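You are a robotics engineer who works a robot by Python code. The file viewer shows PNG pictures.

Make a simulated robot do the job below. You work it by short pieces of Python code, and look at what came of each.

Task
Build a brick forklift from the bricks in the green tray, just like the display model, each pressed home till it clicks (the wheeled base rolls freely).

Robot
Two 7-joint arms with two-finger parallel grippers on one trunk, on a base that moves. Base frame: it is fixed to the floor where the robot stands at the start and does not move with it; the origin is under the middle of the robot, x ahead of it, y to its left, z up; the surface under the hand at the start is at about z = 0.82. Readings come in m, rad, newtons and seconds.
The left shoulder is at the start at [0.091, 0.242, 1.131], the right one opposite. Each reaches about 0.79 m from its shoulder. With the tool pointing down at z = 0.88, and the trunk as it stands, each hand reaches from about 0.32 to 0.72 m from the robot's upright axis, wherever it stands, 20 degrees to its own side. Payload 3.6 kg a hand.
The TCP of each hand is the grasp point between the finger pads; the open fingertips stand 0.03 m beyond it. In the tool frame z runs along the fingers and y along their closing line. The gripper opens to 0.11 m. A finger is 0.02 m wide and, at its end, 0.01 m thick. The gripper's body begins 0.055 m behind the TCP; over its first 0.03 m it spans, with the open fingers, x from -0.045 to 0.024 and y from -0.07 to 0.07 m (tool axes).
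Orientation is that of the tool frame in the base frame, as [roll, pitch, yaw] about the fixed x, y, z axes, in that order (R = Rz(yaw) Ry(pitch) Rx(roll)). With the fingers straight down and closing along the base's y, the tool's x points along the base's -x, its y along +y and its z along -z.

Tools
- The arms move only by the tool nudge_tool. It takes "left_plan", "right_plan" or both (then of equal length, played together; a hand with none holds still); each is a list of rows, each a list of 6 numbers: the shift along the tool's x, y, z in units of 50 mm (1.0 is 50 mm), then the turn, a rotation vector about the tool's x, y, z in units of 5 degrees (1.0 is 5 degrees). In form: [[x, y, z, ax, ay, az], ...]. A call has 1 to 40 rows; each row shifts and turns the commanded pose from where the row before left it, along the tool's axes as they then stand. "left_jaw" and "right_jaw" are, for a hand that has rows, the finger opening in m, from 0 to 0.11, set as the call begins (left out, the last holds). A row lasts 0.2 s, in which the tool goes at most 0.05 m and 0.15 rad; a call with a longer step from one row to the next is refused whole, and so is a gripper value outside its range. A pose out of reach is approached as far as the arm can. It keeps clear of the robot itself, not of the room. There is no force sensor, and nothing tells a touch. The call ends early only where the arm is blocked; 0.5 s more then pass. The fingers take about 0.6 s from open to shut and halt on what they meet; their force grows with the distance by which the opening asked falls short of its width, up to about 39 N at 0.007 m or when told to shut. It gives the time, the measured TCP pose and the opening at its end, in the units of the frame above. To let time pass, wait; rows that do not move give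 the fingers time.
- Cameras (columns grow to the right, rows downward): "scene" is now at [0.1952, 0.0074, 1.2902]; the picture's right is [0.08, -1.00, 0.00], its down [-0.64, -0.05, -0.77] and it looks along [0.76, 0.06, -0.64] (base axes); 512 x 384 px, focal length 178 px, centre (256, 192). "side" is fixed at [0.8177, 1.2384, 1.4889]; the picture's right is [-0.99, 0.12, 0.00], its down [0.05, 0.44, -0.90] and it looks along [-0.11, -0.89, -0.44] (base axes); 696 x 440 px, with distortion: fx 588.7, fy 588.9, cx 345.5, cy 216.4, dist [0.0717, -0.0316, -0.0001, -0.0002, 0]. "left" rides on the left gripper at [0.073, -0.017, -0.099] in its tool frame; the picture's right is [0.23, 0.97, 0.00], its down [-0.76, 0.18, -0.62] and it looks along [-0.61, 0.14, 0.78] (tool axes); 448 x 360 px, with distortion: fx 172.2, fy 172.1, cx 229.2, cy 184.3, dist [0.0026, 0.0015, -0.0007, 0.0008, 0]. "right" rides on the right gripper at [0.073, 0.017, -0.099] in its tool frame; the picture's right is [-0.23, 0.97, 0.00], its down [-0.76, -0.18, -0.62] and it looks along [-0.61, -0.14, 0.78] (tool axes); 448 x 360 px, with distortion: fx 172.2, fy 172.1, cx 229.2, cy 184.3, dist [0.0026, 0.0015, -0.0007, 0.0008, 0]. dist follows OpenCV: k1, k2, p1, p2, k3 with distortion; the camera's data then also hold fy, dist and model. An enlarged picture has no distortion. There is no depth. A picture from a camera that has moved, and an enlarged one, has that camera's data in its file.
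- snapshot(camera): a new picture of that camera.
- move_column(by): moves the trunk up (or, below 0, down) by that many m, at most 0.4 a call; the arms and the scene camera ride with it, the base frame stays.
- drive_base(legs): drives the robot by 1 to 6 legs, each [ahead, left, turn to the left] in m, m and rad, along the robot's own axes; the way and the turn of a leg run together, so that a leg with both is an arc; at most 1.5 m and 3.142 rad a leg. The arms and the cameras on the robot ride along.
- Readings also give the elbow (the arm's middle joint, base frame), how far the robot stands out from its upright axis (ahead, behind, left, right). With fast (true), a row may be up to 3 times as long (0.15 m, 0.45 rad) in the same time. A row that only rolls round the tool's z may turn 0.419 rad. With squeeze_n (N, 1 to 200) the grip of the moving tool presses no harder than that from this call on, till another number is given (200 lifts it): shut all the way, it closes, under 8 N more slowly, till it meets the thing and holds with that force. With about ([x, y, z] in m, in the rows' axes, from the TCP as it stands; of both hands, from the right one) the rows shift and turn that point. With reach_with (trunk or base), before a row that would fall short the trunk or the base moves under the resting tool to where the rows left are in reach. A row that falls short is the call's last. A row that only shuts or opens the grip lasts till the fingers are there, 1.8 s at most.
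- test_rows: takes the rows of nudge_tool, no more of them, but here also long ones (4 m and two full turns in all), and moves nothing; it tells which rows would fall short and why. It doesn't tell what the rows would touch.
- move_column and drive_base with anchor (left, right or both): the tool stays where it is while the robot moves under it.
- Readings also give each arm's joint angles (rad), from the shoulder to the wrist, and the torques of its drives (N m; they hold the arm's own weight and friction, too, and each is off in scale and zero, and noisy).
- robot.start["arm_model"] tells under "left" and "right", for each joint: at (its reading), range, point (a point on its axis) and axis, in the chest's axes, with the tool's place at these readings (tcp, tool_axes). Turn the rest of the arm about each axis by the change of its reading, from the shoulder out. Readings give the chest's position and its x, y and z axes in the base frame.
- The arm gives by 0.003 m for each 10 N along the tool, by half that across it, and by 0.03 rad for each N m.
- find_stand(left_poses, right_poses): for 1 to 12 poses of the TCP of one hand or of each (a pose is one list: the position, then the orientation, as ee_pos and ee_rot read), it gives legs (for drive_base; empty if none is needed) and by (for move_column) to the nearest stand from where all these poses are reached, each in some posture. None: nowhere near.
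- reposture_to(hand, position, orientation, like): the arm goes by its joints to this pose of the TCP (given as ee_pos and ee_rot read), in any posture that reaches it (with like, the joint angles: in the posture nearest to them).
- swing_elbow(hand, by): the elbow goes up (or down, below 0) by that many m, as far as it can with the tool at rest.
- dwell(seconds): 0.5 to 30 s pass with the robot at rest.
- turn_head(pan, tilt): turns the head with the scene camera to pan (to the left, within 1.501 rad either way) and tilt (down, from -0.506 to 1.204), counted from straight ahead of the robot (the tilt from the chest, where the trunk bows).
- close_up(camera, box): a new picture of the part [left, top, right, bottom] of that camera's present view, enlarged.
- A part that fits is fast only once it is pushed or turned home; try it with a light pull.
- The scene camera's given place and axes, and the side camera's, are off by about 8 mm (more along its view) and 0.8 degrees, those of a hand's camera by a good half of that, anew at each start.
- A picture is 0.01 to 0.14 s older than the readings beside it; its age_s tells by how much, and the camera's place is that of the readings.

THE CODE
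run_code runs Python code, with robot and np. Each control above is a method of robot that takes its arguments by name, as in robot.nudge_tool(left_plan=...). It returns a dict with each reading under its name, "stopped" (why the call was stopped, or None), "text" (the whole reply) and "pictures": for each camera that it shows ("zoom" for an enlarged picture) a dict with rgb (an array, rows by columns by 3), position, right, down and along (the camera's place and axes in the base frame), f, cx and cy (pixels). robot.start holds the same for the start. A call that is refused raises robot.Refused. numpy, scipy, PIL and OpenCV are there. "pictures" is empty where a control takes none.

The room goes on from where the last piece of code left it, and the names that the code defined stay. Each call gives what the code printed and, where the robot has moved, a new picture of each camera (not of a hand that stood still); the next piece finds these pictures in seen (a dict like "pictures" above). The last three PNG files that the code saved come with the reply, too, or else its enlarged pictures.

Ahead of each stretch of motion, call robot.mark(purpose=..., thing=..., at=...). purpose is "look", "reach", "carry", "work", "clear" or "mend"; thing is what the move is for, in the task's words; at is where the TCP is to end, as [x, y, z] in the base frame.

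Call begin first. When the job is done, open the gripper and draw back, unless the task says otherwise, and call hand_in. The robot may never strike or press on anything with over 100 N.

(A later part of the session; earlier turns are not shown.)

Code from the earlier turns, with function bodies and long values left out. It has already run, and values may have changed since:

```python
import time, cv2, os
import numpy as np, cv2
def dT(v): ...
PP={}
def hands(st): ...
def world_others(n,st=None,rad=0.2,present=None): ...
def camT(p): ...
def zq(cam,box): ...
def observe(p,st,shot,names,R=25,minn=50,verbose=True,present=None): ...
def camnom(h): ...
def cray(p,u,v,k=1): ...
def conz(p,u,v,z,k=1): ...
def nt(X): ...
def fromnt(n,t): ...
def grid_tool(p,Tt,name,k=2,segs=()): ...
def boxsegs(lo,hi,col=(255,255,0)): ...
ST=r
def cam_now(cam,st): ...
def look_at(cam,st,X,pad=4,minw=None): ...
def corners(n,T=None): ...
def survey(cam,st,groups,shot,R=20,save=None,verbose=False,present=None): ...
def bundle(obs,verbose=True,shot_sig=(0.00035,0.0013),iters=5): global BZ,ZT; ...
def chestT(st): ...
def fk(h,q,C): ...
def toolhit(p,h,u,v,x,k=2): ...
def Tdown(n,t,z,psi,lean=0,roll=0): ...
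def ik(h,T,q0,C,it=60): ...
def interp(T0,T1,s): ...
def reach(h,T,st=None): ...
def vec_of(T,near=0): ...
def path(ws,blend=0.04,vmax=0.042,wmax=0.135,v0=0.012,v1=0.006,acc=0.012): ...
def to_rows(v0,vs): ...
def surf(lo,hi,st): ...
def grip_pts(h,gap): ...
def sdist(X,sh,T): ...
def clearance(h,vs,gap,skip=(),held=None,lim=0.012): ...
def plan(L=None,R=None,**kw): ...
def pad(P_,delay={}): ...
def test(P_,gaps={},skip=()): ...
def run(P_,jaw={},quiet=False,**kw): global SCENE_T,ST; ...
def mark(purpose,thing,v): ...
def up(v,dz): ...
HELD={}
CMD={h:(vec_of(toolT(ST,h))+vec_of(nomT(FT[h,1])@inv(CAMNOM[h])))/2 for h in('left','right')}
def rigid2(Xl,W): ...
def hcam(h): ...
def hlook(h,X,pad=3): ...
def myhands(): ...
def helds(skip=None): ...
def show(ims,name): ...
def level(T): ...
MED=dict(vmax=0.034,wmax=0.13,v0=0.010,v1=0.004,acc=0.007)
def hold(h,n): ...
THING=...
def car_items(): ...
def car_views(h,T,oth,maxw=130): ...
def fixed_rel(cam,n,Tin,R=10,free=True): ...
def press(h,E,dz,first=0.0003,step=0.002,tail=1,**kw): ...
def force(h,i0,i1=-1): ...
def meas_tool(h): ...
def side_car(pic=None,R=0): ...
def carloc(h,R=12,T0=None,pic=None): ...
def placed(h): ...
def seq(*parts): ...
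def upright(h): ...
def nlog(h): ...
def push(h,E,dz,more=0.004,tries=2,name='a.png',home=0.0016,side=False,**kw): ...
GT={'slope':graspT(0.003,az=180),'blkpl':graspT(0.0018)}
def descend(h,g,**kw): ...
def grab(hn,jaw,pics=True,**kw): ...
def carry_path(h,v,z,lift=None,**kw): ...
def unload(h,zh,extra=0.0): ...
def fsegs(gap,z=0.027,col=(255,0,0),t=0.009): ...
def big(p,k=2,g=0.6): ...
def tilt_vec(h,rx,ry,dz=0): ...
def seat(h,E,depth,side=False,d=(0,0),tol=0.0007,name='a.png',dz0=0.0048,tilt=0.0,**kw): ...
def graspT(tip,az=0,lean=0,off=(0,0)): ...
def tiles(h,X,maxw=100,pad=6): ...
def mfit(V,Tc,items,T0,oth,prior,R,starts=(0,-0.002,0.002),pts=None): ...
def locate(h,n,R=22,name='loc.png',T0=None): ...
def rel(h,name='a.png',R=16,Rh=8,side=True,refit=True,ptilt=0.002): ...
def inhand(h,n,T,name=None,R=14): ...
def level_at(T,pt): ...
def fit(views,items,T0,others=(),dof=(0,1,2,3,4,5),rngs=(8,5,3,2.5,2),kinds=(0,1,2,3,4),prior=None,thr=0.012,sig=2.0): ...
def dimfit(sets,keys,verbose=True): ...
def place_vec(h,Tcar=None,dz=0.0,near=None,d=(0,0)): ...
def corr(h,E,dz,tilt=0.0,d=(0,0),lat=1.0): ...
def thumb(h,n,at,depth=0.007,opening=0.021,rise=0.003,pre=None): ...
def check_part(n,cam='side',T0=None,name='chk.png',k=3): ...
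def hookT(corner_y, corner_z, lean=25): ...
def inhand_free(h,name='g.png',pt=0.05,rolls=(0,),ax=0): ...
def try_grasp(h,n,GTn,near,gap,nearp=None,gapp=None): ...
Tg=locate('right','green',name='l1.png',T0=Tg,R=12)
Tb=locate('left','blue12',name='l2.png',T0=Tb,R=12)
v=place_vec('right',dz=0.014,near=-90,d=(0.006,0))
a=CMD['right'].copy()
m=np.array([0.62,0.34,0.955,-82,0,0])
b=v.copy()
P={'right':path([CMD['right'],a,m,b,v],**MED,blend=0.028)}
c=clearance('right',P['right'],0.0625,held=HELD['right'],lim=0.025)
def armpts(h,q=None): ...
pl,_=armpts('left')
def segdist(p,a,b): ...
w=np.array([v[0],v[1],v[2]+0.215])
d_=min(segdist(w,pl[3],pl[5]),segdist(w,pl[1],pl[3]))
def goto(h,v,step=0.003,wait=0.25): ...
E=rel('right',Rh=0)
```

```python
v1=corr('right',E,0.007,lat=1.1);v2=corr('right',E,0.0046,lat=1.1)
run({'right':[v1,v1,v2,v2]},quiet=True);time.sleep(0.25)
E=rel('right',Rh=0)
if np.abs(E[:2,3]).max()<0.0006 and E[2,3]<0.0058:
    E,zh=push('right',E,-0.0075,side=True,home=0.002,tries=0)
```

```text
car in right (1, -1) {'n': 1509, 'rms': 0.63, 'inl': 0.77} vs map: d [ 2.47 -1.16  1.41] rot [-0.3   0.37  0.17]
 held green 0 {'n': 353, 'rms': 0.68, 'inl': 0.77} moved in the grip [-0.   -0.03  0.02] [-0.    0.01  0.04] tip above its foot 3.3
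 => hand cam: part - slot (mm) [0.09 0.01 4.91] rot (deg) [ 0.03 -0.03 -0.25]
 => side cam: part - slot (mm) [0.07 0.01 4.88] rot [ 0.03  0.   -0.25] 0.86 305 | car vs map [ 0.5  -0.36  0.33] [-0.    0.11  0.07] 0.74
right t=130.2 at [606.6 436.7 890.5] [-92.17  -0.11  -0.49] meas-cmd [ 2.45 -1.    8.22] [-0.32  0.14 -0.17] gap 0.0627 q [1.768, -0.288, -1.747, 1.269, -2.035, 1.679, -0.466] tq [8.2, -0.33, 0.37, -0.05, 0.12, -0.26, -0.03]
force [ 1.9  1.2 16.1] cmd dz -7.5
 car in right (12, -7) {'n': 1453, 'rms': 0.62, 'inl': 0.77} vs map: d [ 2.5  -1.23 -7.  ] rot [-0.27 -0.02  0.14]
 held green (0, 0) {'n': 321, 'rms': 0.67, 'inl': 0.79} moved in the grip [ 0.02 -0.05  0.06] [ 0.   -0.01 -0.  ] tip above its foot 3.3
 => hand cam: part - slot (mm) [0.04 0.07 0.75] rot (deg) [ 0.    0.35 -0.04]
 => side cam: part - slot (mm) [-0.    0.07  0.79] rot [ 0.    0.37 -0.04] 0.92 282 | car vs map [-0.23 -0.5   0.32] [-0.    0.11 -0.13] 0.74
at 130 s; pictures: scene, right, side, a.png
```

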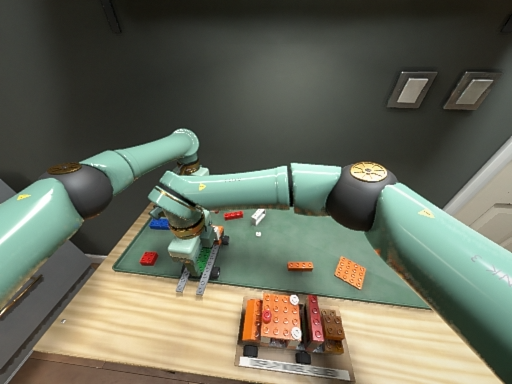

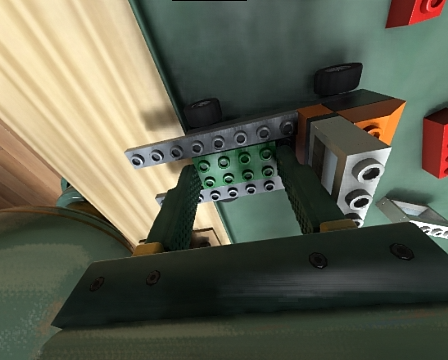

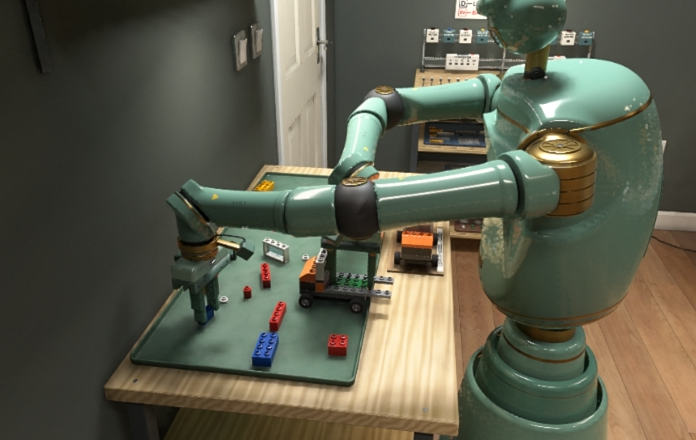

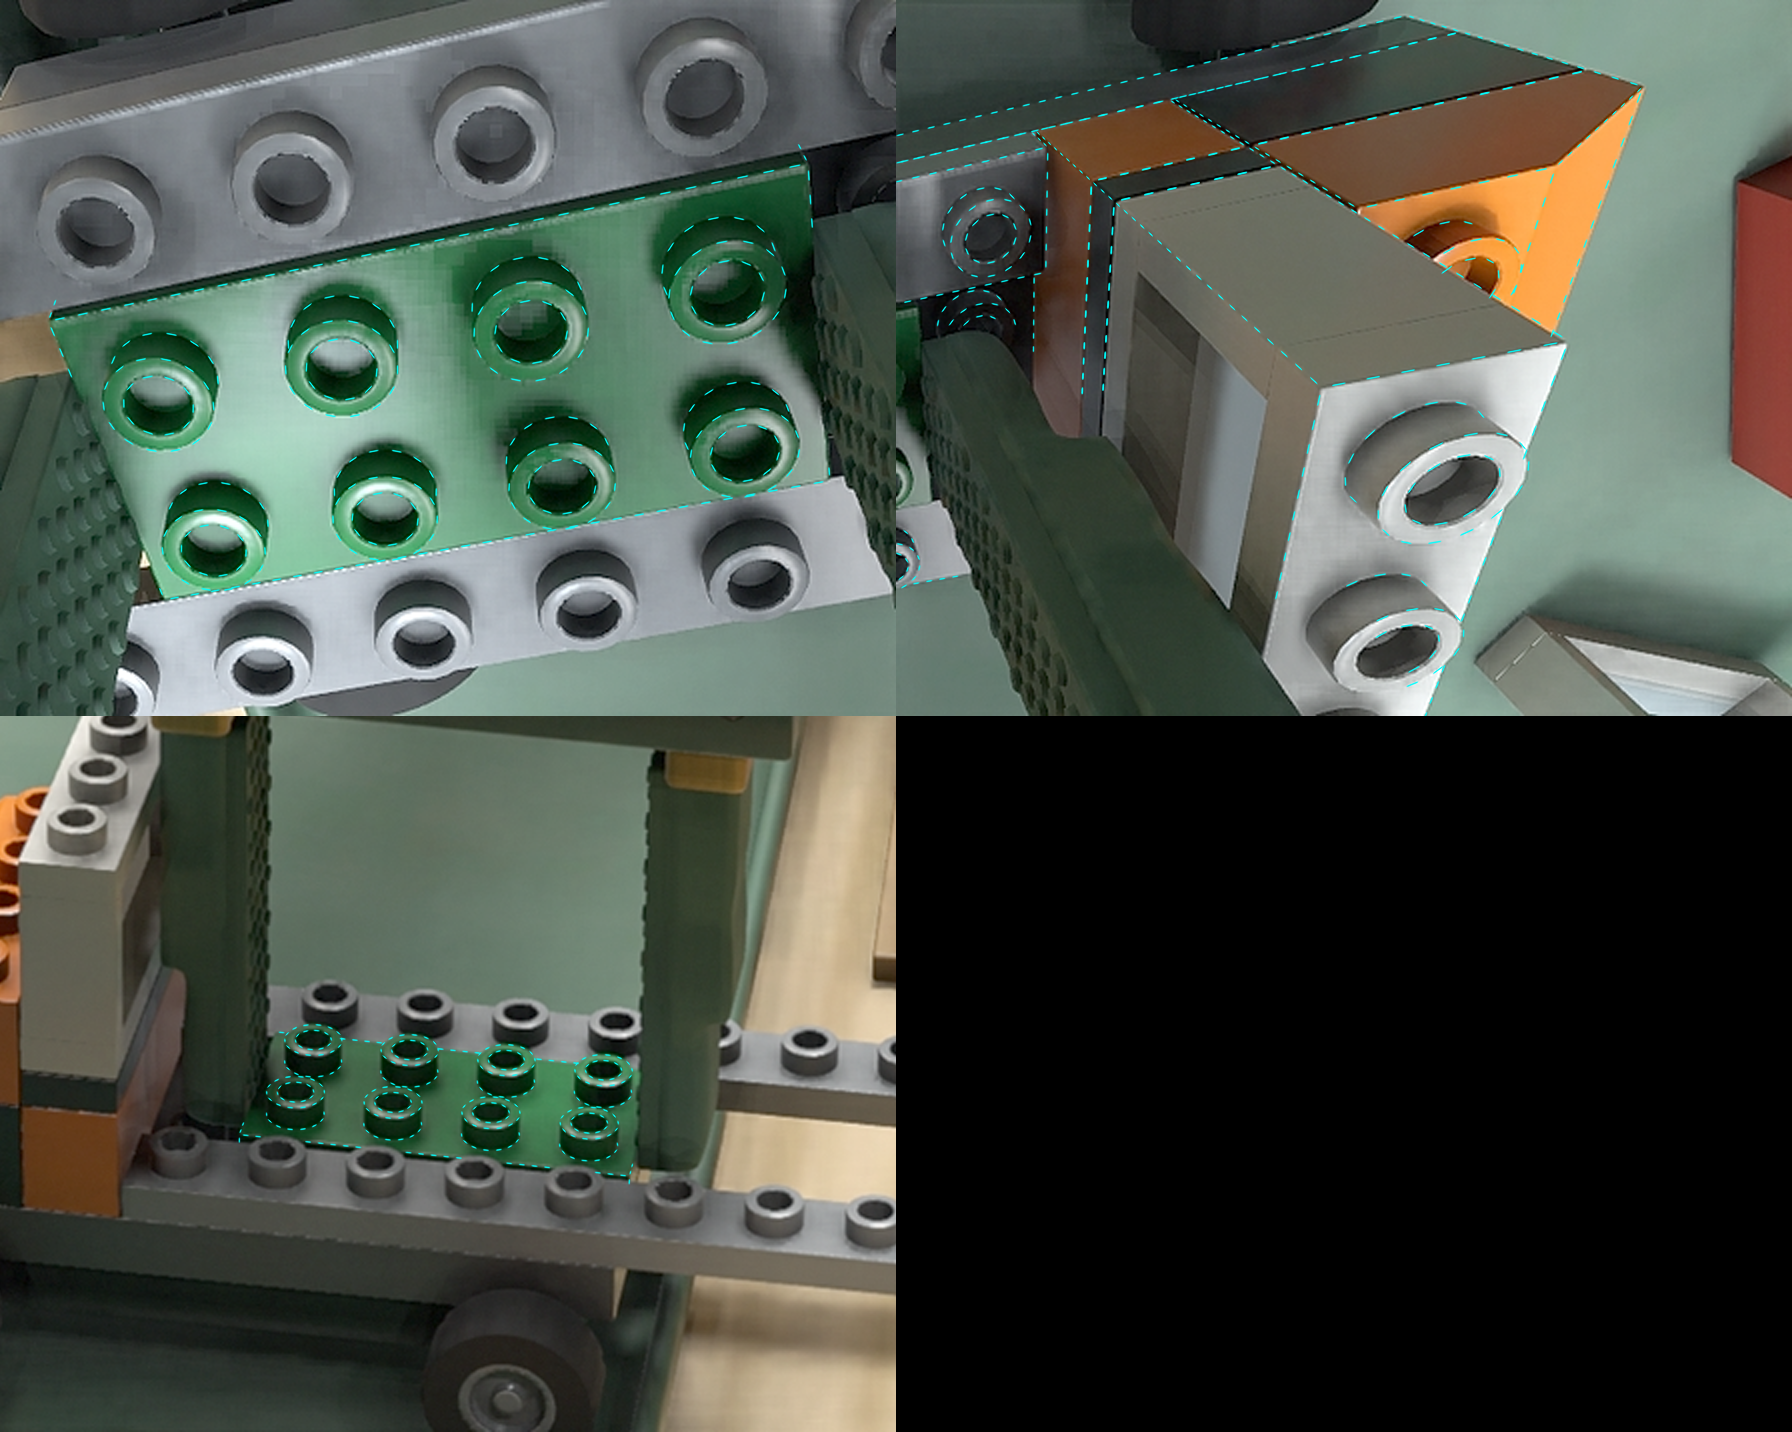

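```python
unload('right',zh,0.001);time.sleep(0.2)
carloc('right');
placed('right')
tv=thumb('right','green',(0.032,0.0));print(tv,CMD['right'])
mark('work',THING['green'],tv)
hv=up(tv,0.0045)
run({'right':[CMD['right'],up(CMD['right'],0.005),hv]},{'right':0.0665},quiet=True)
run({'right':[hv]},{'right':0.007},quiet=True)
i0=nlog('right')
run({'right':[up(tv,0.001),up(tv,-0.002),up(tv,-0.005),up(tv,-0.008),up(tv,-0.0105),up(tv,-0.0105)]})
print(force('right',i0))
check_part('green','side')
```

```text
car in right (-5, 5) {'n': 1479, 'rms': 0.61, 'inl': 0.77} vs map: d [ 2.51 -1.26  1.51] rot [-0.33 -0.08  0.15]
[  0.60401976   0.4386856    0.89734261 -91.85535338  -0.25219393
  -0.32696054] [  0.60414556   0.43774753   0.89077835 -91.85535338  -0.25219393
  -0.32696054]
right t=134.5 at [604.4 438.2 897.1] [-92.17  -0.17  -0.26] meas-cmd [ 0.34 -0.44 10.26] [-0.32  0.08  0.06] gap 0.0064 q [1.782, -0.293, -1.74, 1.265, -2.019, 1.688, -0.471] tq [6.68, 0.64, -0.29, 0.2, 0.02, -0.33, -0.1]
[ 1.1  0.9 19.1]
 green in side cam: proud by -0.11 mm, tilt [0.22 0.04] {'n': 200, 'rms': 0.58, 'inl': 0.79}
at 135 s; pictures: scene, right, side, chk.png
```

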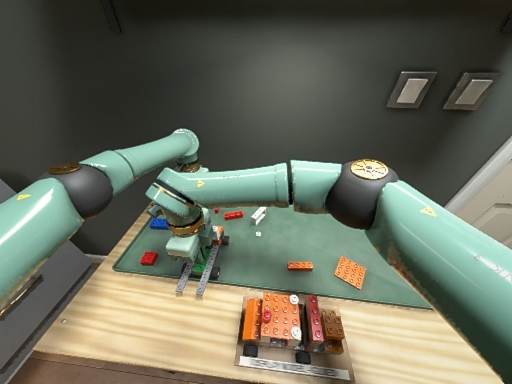

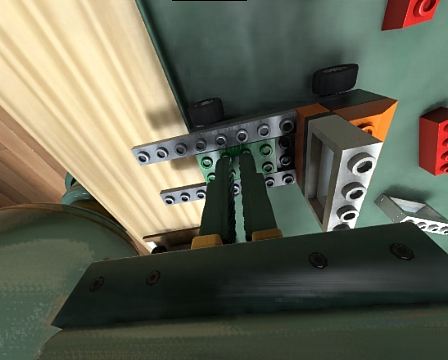

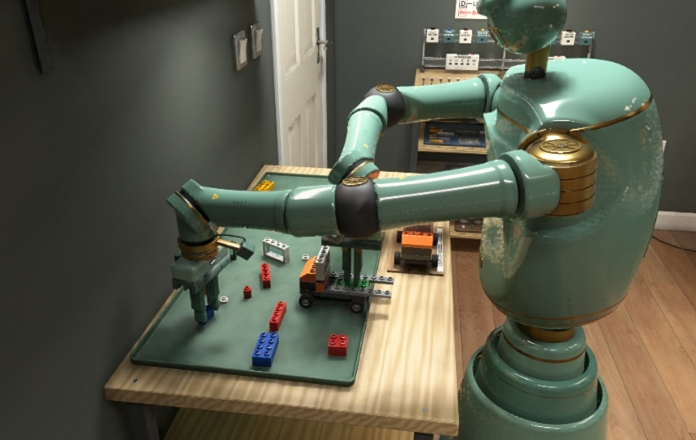

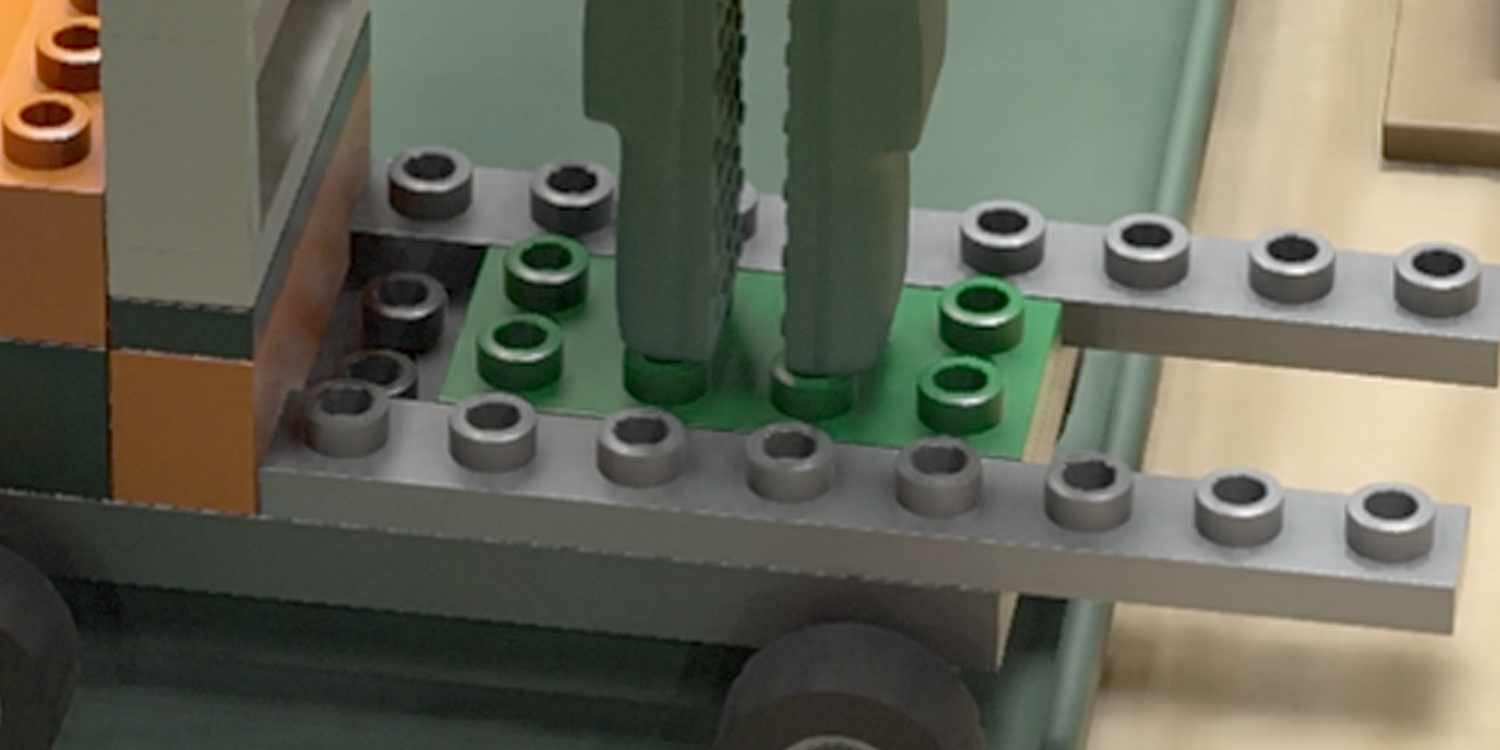

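```python
v0=CMD['right'].copy()
mark('clear',THING['green'],up(v0,0.026))
run({'right':[up(v0,0.009),up(v0,0.026)]},quiet=True)
side_car()
GT['or2']=graspT(0.006,0,0);gR,pR=try_grasp('right','or2',GT['or2'],5,0.078,0,0.0625)
v0=CMD['right'];a=up(v0,0.04);a[0]-=0.012;m=np.array([0.605,0.30,0.955,-50,0,0]);hR=up(gR,0.032);b=up(hR,0.03)
vL=place_vec('left',dz=0.016,near=0,d=(0.005,0));print(vL)
aL=CMD['left'].copy();aL[2]=0.95;mL=np.array([0.66,0.53,0.965,-5,0,0]);bL=vL.copy();bL[2]=0.965;bL[0]-=0.018
P={'right':path([v0,a,m,b,hR],**MED,blend=0.03),'left':path([CMD['left'],aL,mL,bL,vL],**MED,blend=0.025)}
P=pad(P,{'left':2});ok=test(P,{'right':0.078})
for h in P: print(h,clearance(h,P[h],{'right':0.078,'left':0.0302}[h],held=HELD.get(h),lim=0.02))
print([round(np.linalg.norm((a_-b_)[:2]),2) for a_,b_ in zip(P['left'],P['right'])])
```

```text
car by side cam: moved [-0.46 -0.08] -0.22 {'n': 1903, 'rms': 0.76, 'inl': 0.73} at [0.639 0.437 0.856]
or2 grasp [ 0.6274  0.1827  0.8592  5.0029 -0.     -0.    ] err 0.000 q=[ 1.94  0.45 -2.04  1.97 -1.96  1.36 -2.11] elbow z 1.17 {'tray': (6.0, 'finger', 0.0), 'or2': (7.3, 'finger', 0.0)}
   place [ 0.6151  0.4375  0.8976 -2.1464 -0.     -0.    ] err 0.000 q=[ 1.87 -0.31 -1.84  1.23 -1.85  1.58 -2.05] elbow z 1.15 {'base': (3.3, 'finger', 0.0)}
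[ 0.6377095   0.43644714  0.91330622 -2.30615305 -0.         -0.        ]
rows 18 every row is in reach
 clear right {'base': (5.4, 'finger', 0.0)}
 clear left {'tray': (11.2, 'finger', 1.0), 'base': (5.4, 'held', 17.0)}
right {'base': (5.4, 'finger', 0.0), 'or2': (18.0, 'finger', 17.0)}
left {'tray': (11.2, 'finger', 1.0), 'base': (5.4, 'held', 17.0)}
[np.float64(0.28), np.float64(0.29), np.float64(0.29), np.float64(0.3), np.float64(0.31), np.float64(0.31), np.float64(0.3), np.float64(0.29), np.float64(0.29), np.float64(0.29), np.float64(0.29), np.float64(0.28), np.float64(0.27), np.float64(0.25), np.float64(0.24), np.float64(0.25), np.float64(0.25), np.float64(0.25)]
at 135 s; pictures: scene, right, side, 551_zoom.png
```

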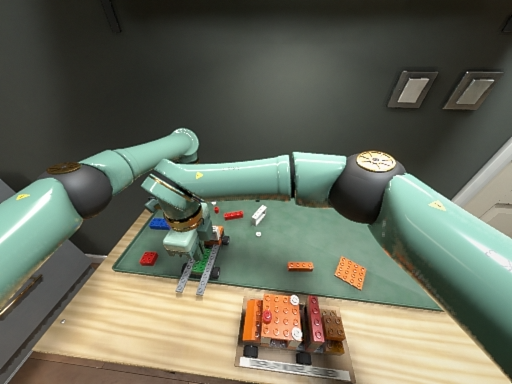

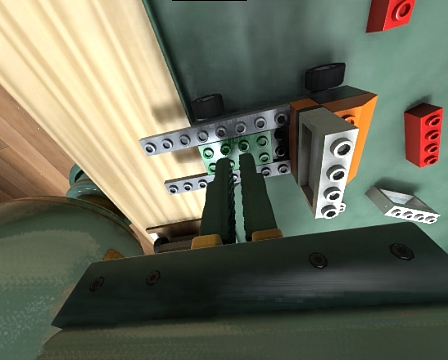

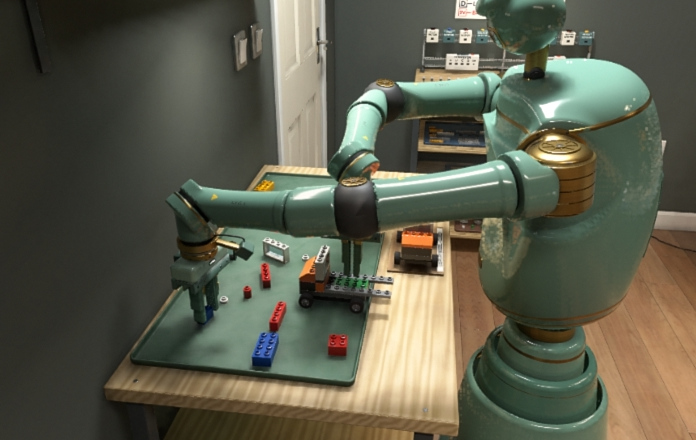

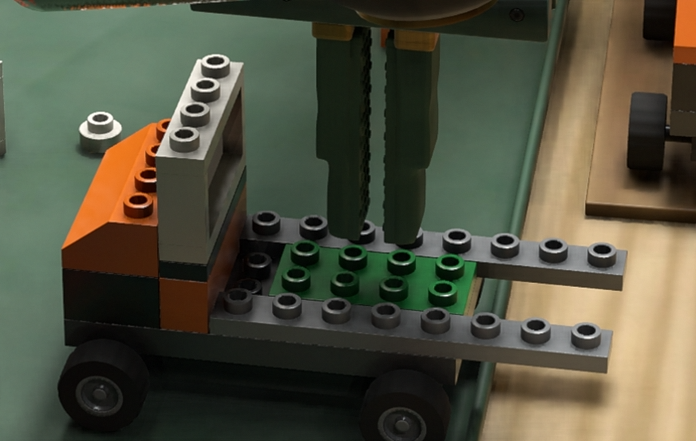

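```python
mark('carry',THING['blue12'],place_vec('left',near=0))
run(P,{'right':0.076});time.sleep(0.3)
To=locate('right','or2',name='l1.png')
E=rel('left')
```

```text
right t=139.4 at [628.7 181.9 891.1] [ 5.06 -0.06 -0.15] meas-cmd [ 1.25 -0.79 -0.08] [ 0.05 -0.06 -0.15] gap 0.0755 q [1.967, 0.49, -1.957, 1.995, -1.951, 1.463, -2.166] tq [14.19, 1.21, 5.72, -0.41, 0.08, 0.09, -0.08]
left t=139.4 at [636.5 436.7 916.1] [-2.39  0.11  0.02] meas-cmd [-1.18  0.24  2.79] [-0.09  0.11  0.02] gap 0.0302 q [1.948, 0.7, -1.864, 2.028, 2.094, -1.614, 1.724] tq [13.94, -0.44, 6.24, -0.26, -0.1, -0.01, 0.14]
right or2 shift (1, -9) {'n': 251, 'rms': 0.52, 'inl': 0.88} d(n,t,z) [-2.26  0.51  1.13] rot [ 0.    0.01 -0.11] | finger tip in its frame [-2.21  0.7  36.87]
 car in left (-5, -5) {'n': 1423, 'rms': 0.77, 'inl': 0.77} vs map: d [ 0.66  0.5  -1.31] rot [ 0.04 -0.15  0.19]
 held blue12 (0, 1) {'n': 97, 'rms': 0.76, 'inl': 0.71} moved in the grip [-0.09 -0.    0.04] [-0.01 -0.01 -0.04] tip above its foot 12.0
 => hand cam: part - slot (mm) [ 4.3  -0.48 17.35] rot (deg) [-0.05  0.14 -0.23]
 => side cam: part - slot (mm) [ 4.65 -0.47 17.95] rot [-0.05  0.14 -0.23] 0.82 10 | car vs map [ 0.1  -0.52  0.36] [0.   0.04 0.03] 0.73
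at 139 s; pictures: scene, right, left, side, l1.png, a.png
```

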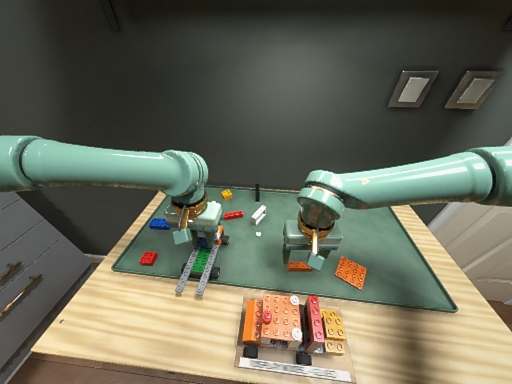

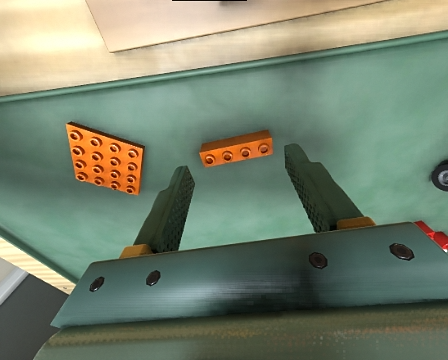

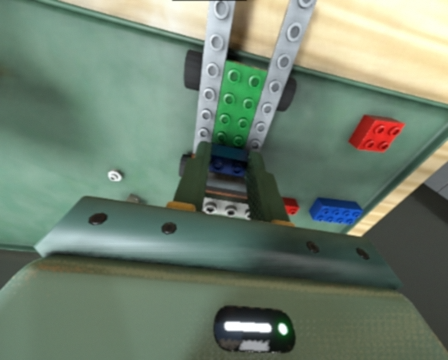

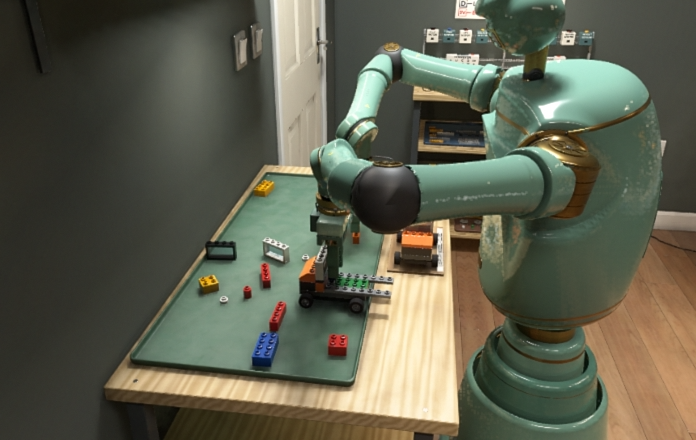

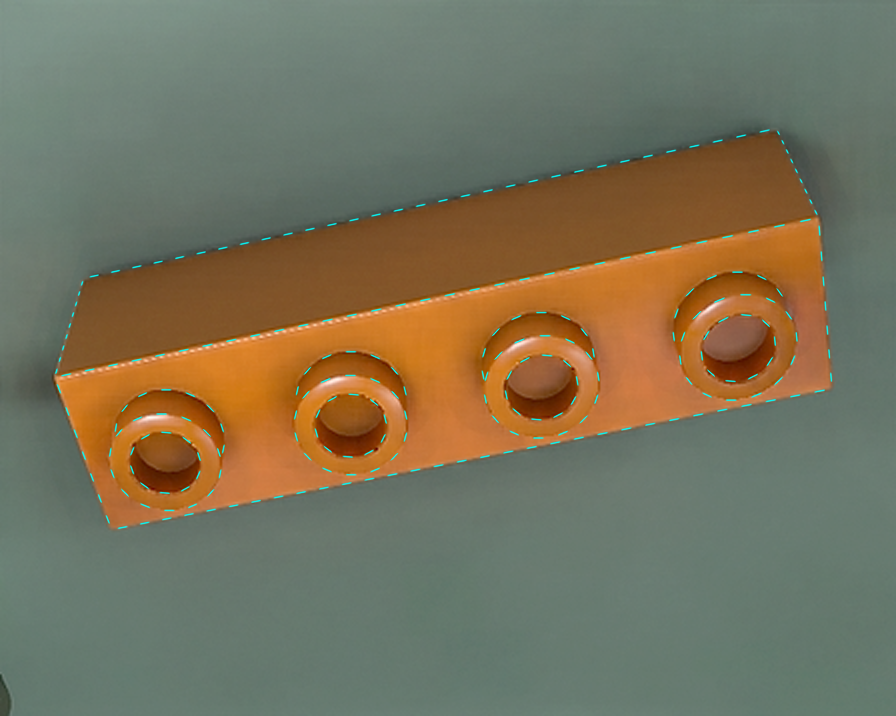

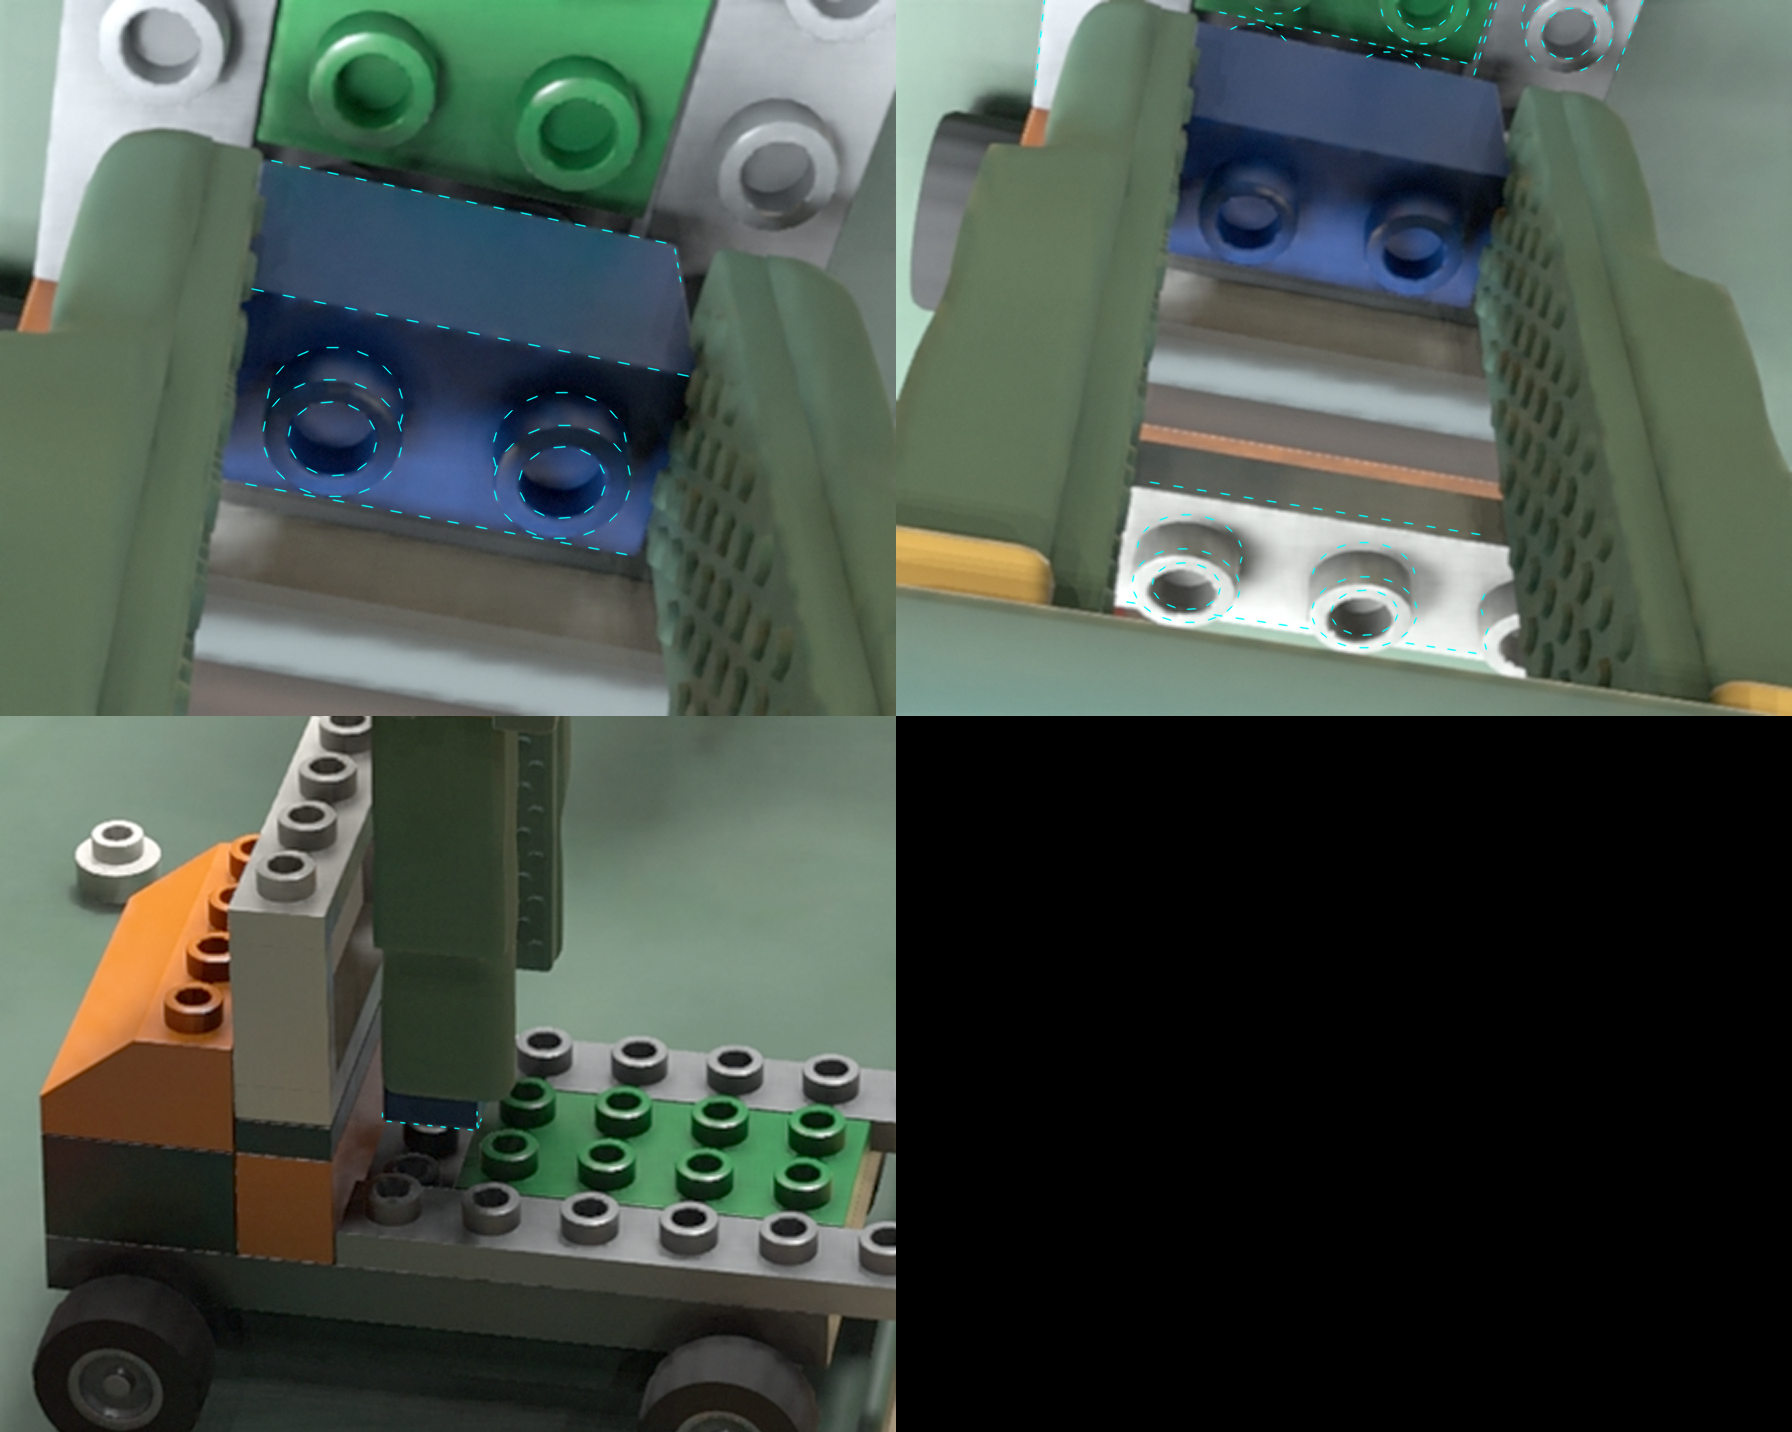

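```python
gR=vec_of(level(To)@GT['or2'],5)
v1=corr('left',E,0.012,lat=0.9);v2=corr('left',E,0.0075,lat=0.95)
run({'right':descend('right',gR),'left':[(CMD['left']+v1)/2,v1,(v1+v2)/2,v2]});time.sleep(0.3)
To=locate('right','or2',name='l1.png',T0=To,R=12)
E=rel('left',Rh=0)
```

```text
right t=140.5 at [626.6 182.6 860.1] [ 5.06 -0.06 -0.15] meas-cmd [ 1.37 -0.6  -0.2 ] [ 0.16 -0.06 -0.15] gap 0.0755 q [1.906, 0.476, -1.99, 1.979, -2.004, 1.415, -2.129] tq [13.8, 0.19, 5.64, -0.57, 0.1, 0.01, -0.14]
left t=140.5 at [640.2 436.3 904.9] [-2.34  0.17 -0.02] meas-cmd [-1.54  0.45  1.45] [-0.25  0.17 -0.02] gap 0.0302 q [1.922, 0.693, -1.868, 2.012, 2.065, -1.6, 1.714] tq [13.66, -0.75, 6.27, -0.35, -0.07, -0.02, 0.08]
right or2 shift (-2, -6) {'n': 240, 'rms': 0.68, 'inl': 0.74} d(n,t,z) [-0.75 -0.15 -0.65] rot [-0.    0.01 -0.09] | finger tip in its frame [-0.76 -0.09  6.65]
 car in left (-3, -4) {'n': 1353, 'rms': 0.71, 'inl': 0.76} vs map: d [-0.12  0.79 -1.07] rot [ 0.05 -0.12  0.37]
 held blue12 0 {'n': 90, 'rms': 0.75, 'inl': 0.62} moved in the grip [ 0.03 -0.01  0.06] [-0.   -0.    0.02] tip above its foot 12.0
 => hand cam: part - slot (mm) [ 0.99 -0.31  7.33] rot (deg) [-0.06  0.11 -0.17]
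 => side cam: part - slot (mm) [ 1.08 -0.31  7.6 ] rot [-0.06  0.11 -0.17] 0.25 6 | car vs map [ 0.08 -0.31  0.24] [0.01 0.08 0.07] 0.78
at 141 s; pictures: scene, right, left, side, l1.png, a.png
```

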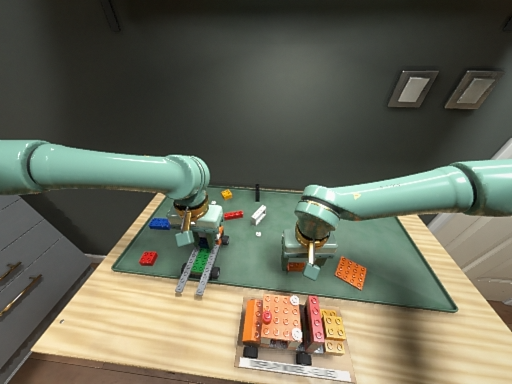

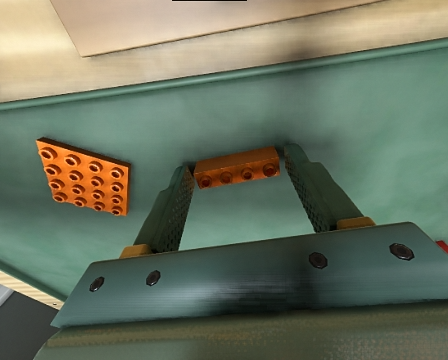

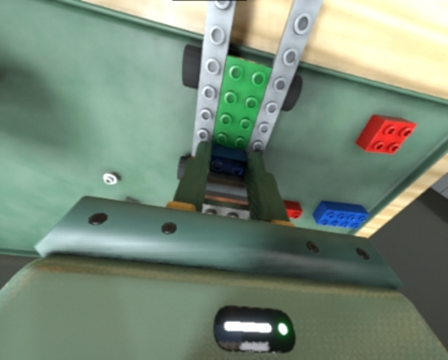

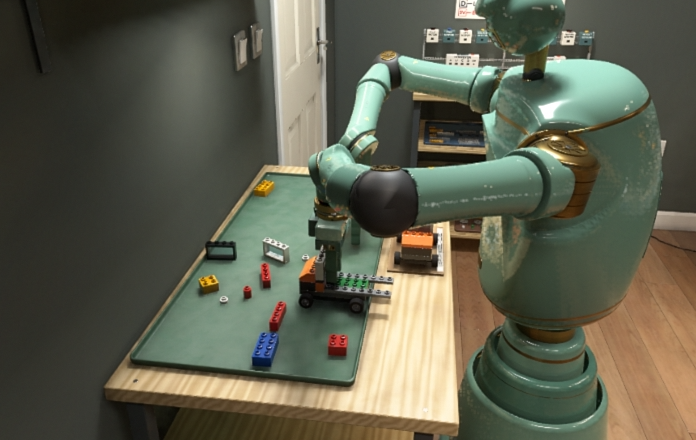

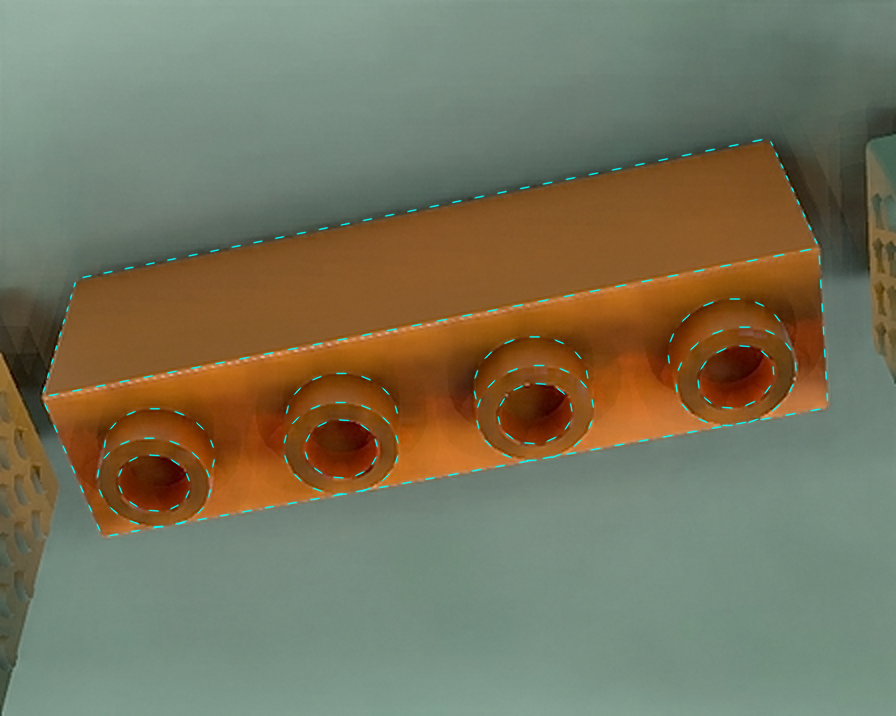

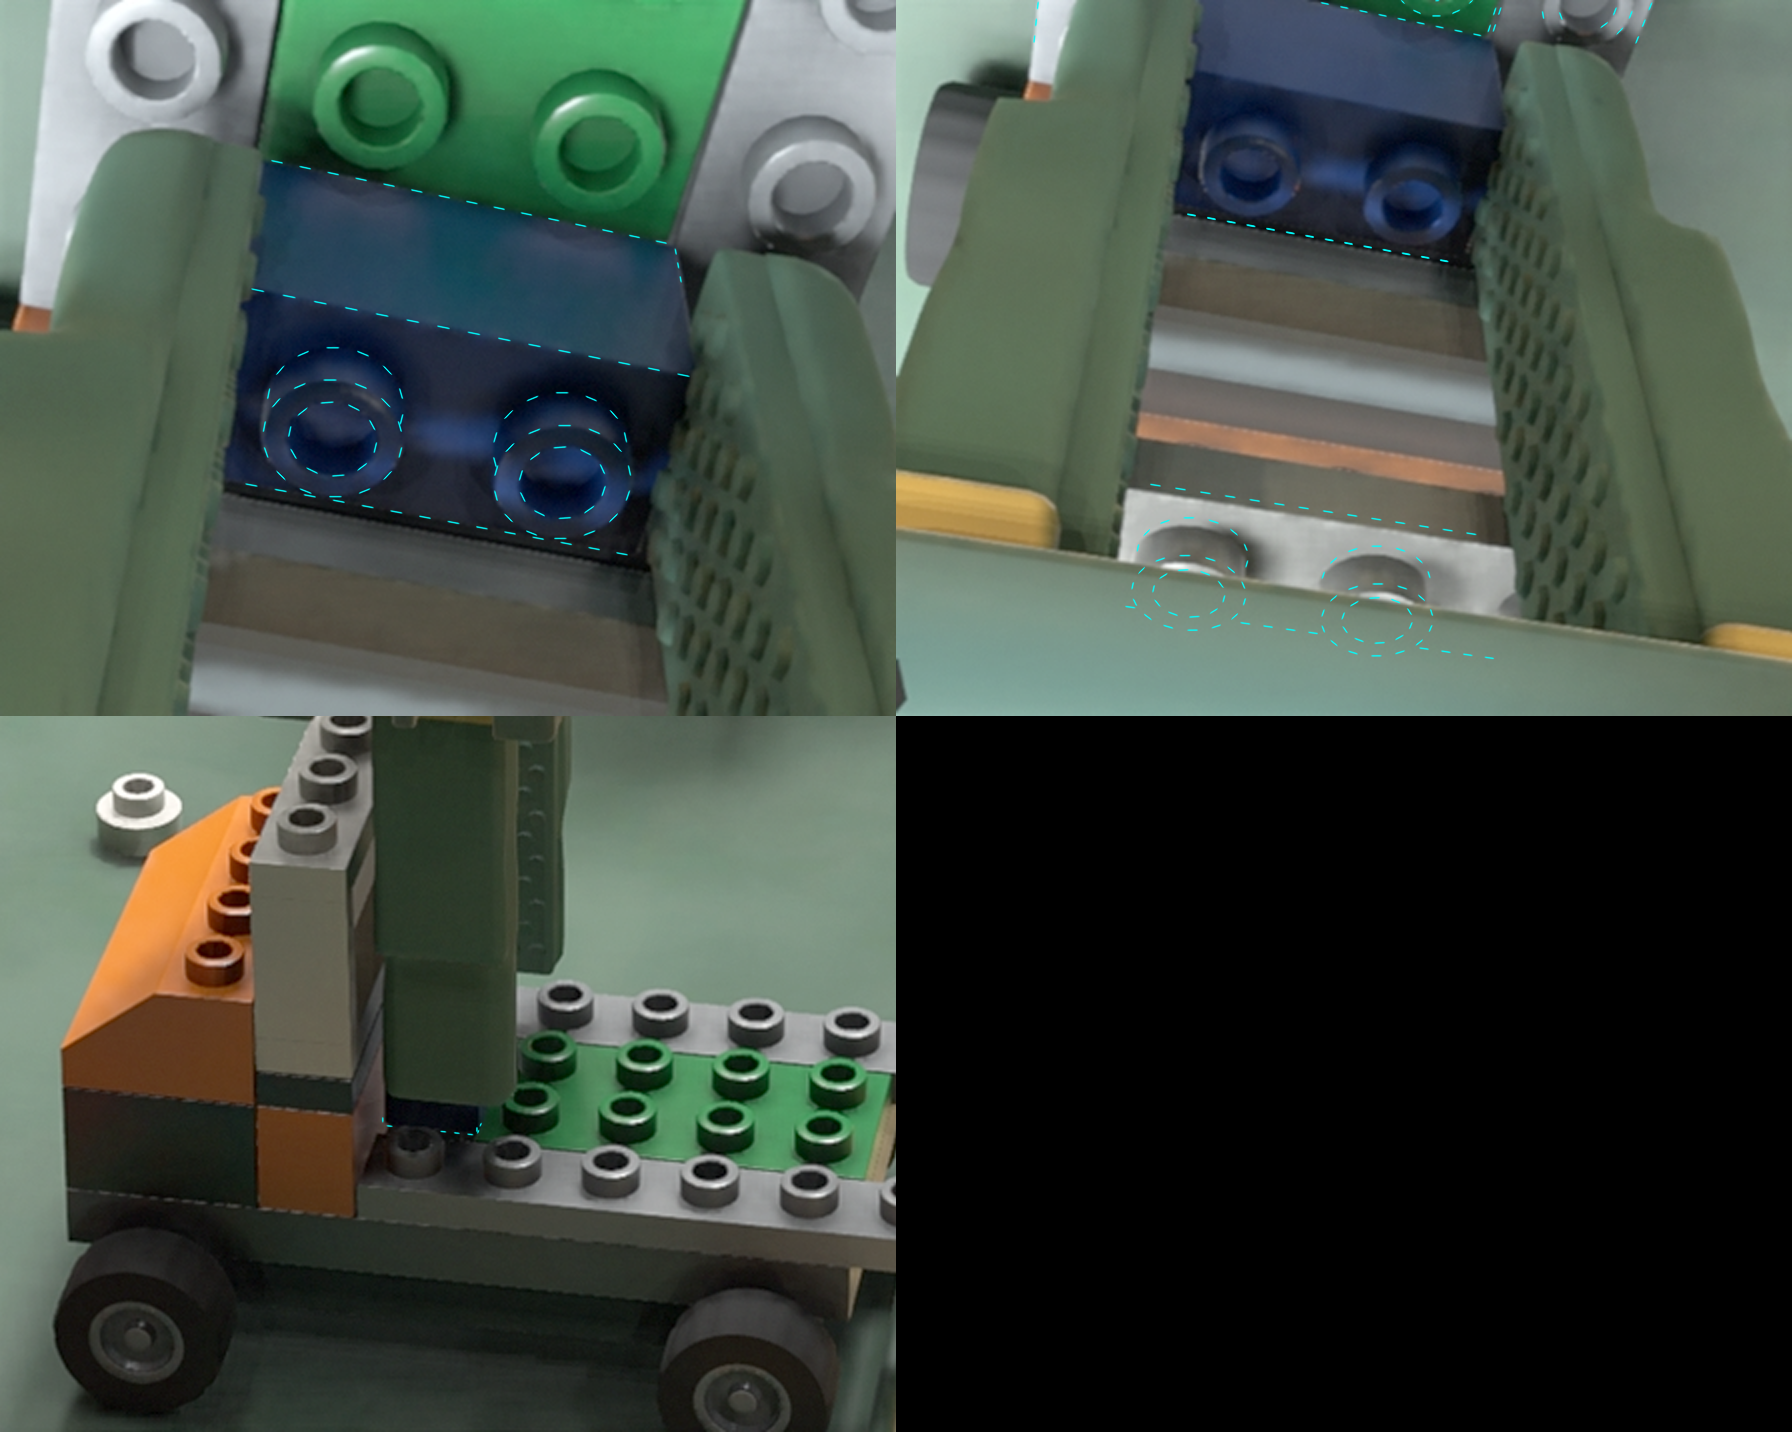

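```python
v1=corr('left',E,0.0072,lat=1.2);v2=corr('left',E,0.0046,lat=1.2)
run({'left':[v1,v1,v2,v2],'right':[CMD['right']]*4},{'right':0.0},quiet=True);time.sleep(0.25)
inhand('right','or2',level(To),'g_right.png');PP.pop('or2');print(ST['right_finger_gap'])
E=rel('left',Rh=0)
if np.abs(E[:2,3]).max()<0.0006 and E[2,3]<0.0058:
    E,zh=push('left',E,-0.0045,side=True,home=0.001,tries=0)
```

```text
in hand right or2 (0, 2) {'n': 205, 'rms': 0.66, 'inl': 0.77} p(mm)=[ 0.4  -0.27 35.4 ] rpy=[-1.8e+02 -1.1e-01  1.9e-01] tip above its foot 6.4
0.0626
 car in left (-3, -6) {'n': 1357, 'rms': 0.69, 'inl': 0.77} vs map: d [ 0.03  0.42 -0.83] rot [-0.02 -0.03  0.08]
 held blue12 0 {'n': 86, 'rms': 0.85, 'inl': 0.55} moved in the grip [-0.09 -0.02 -0.09] [-0.    0.01 -0.23] tip above its foot 12.1
 => hand cam: part - slot (mm) [-0.45  0.36  4.25] rot (deg) [0.01 0.04 0.1 ]
 => side cam: part - slot (mm) [-0.45  0.36  4.25] rot [0.01 0.04 0.1 ] 0 0 | car vs map [-0.17 -0.29  0.22] [0.02 0.1  0.11] 0.79
left t=143.0 at [642.1 435.7 897.1] [-1.76  0.29 -0.09] meas-cmd [-0.51  0.05  5.13] [ 0.19  0.29 -0.09] gap 0.0302 q [1.902, 0.689, -1.871, 2.002, 2.04, -1.587, 1.714] tq [9.73, -0.79, 4.56, -0.27, -0.04, 0.28, 0.04]
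force [-1.5  2.3 10. ] cmd dz -4.5
 car in left (0, -5) {'n': 1451, 'rms': 0.7, 'inl': 0.78} vs map: d [ 0.3   0.55 -4.74] rot [-0.03 -0.21  0.18]
 held blue12 (1, 0) {'n': 73, 'rms': 0.74, 'inl': 0.6} moved in the grip [0.06 0.03 0.  ] [-0.   -0.    0.09] tip above its foot 12.1
 => hand cam: part - slot (mm) [-0.35  0.02 -0.56] rot (deg) [0.02 0.21 0.02]
 => side cam: part - slot (mm) [-0.35  0.02 -0.56] rot [0.02 0.21 0.02] 0 0 | car vs map [ 0.   -0.49  0.21] [0.01 0.11 0.28] 0.79
at 143 s; pictures: scene, right, left, side, g_right.png, a.png
```

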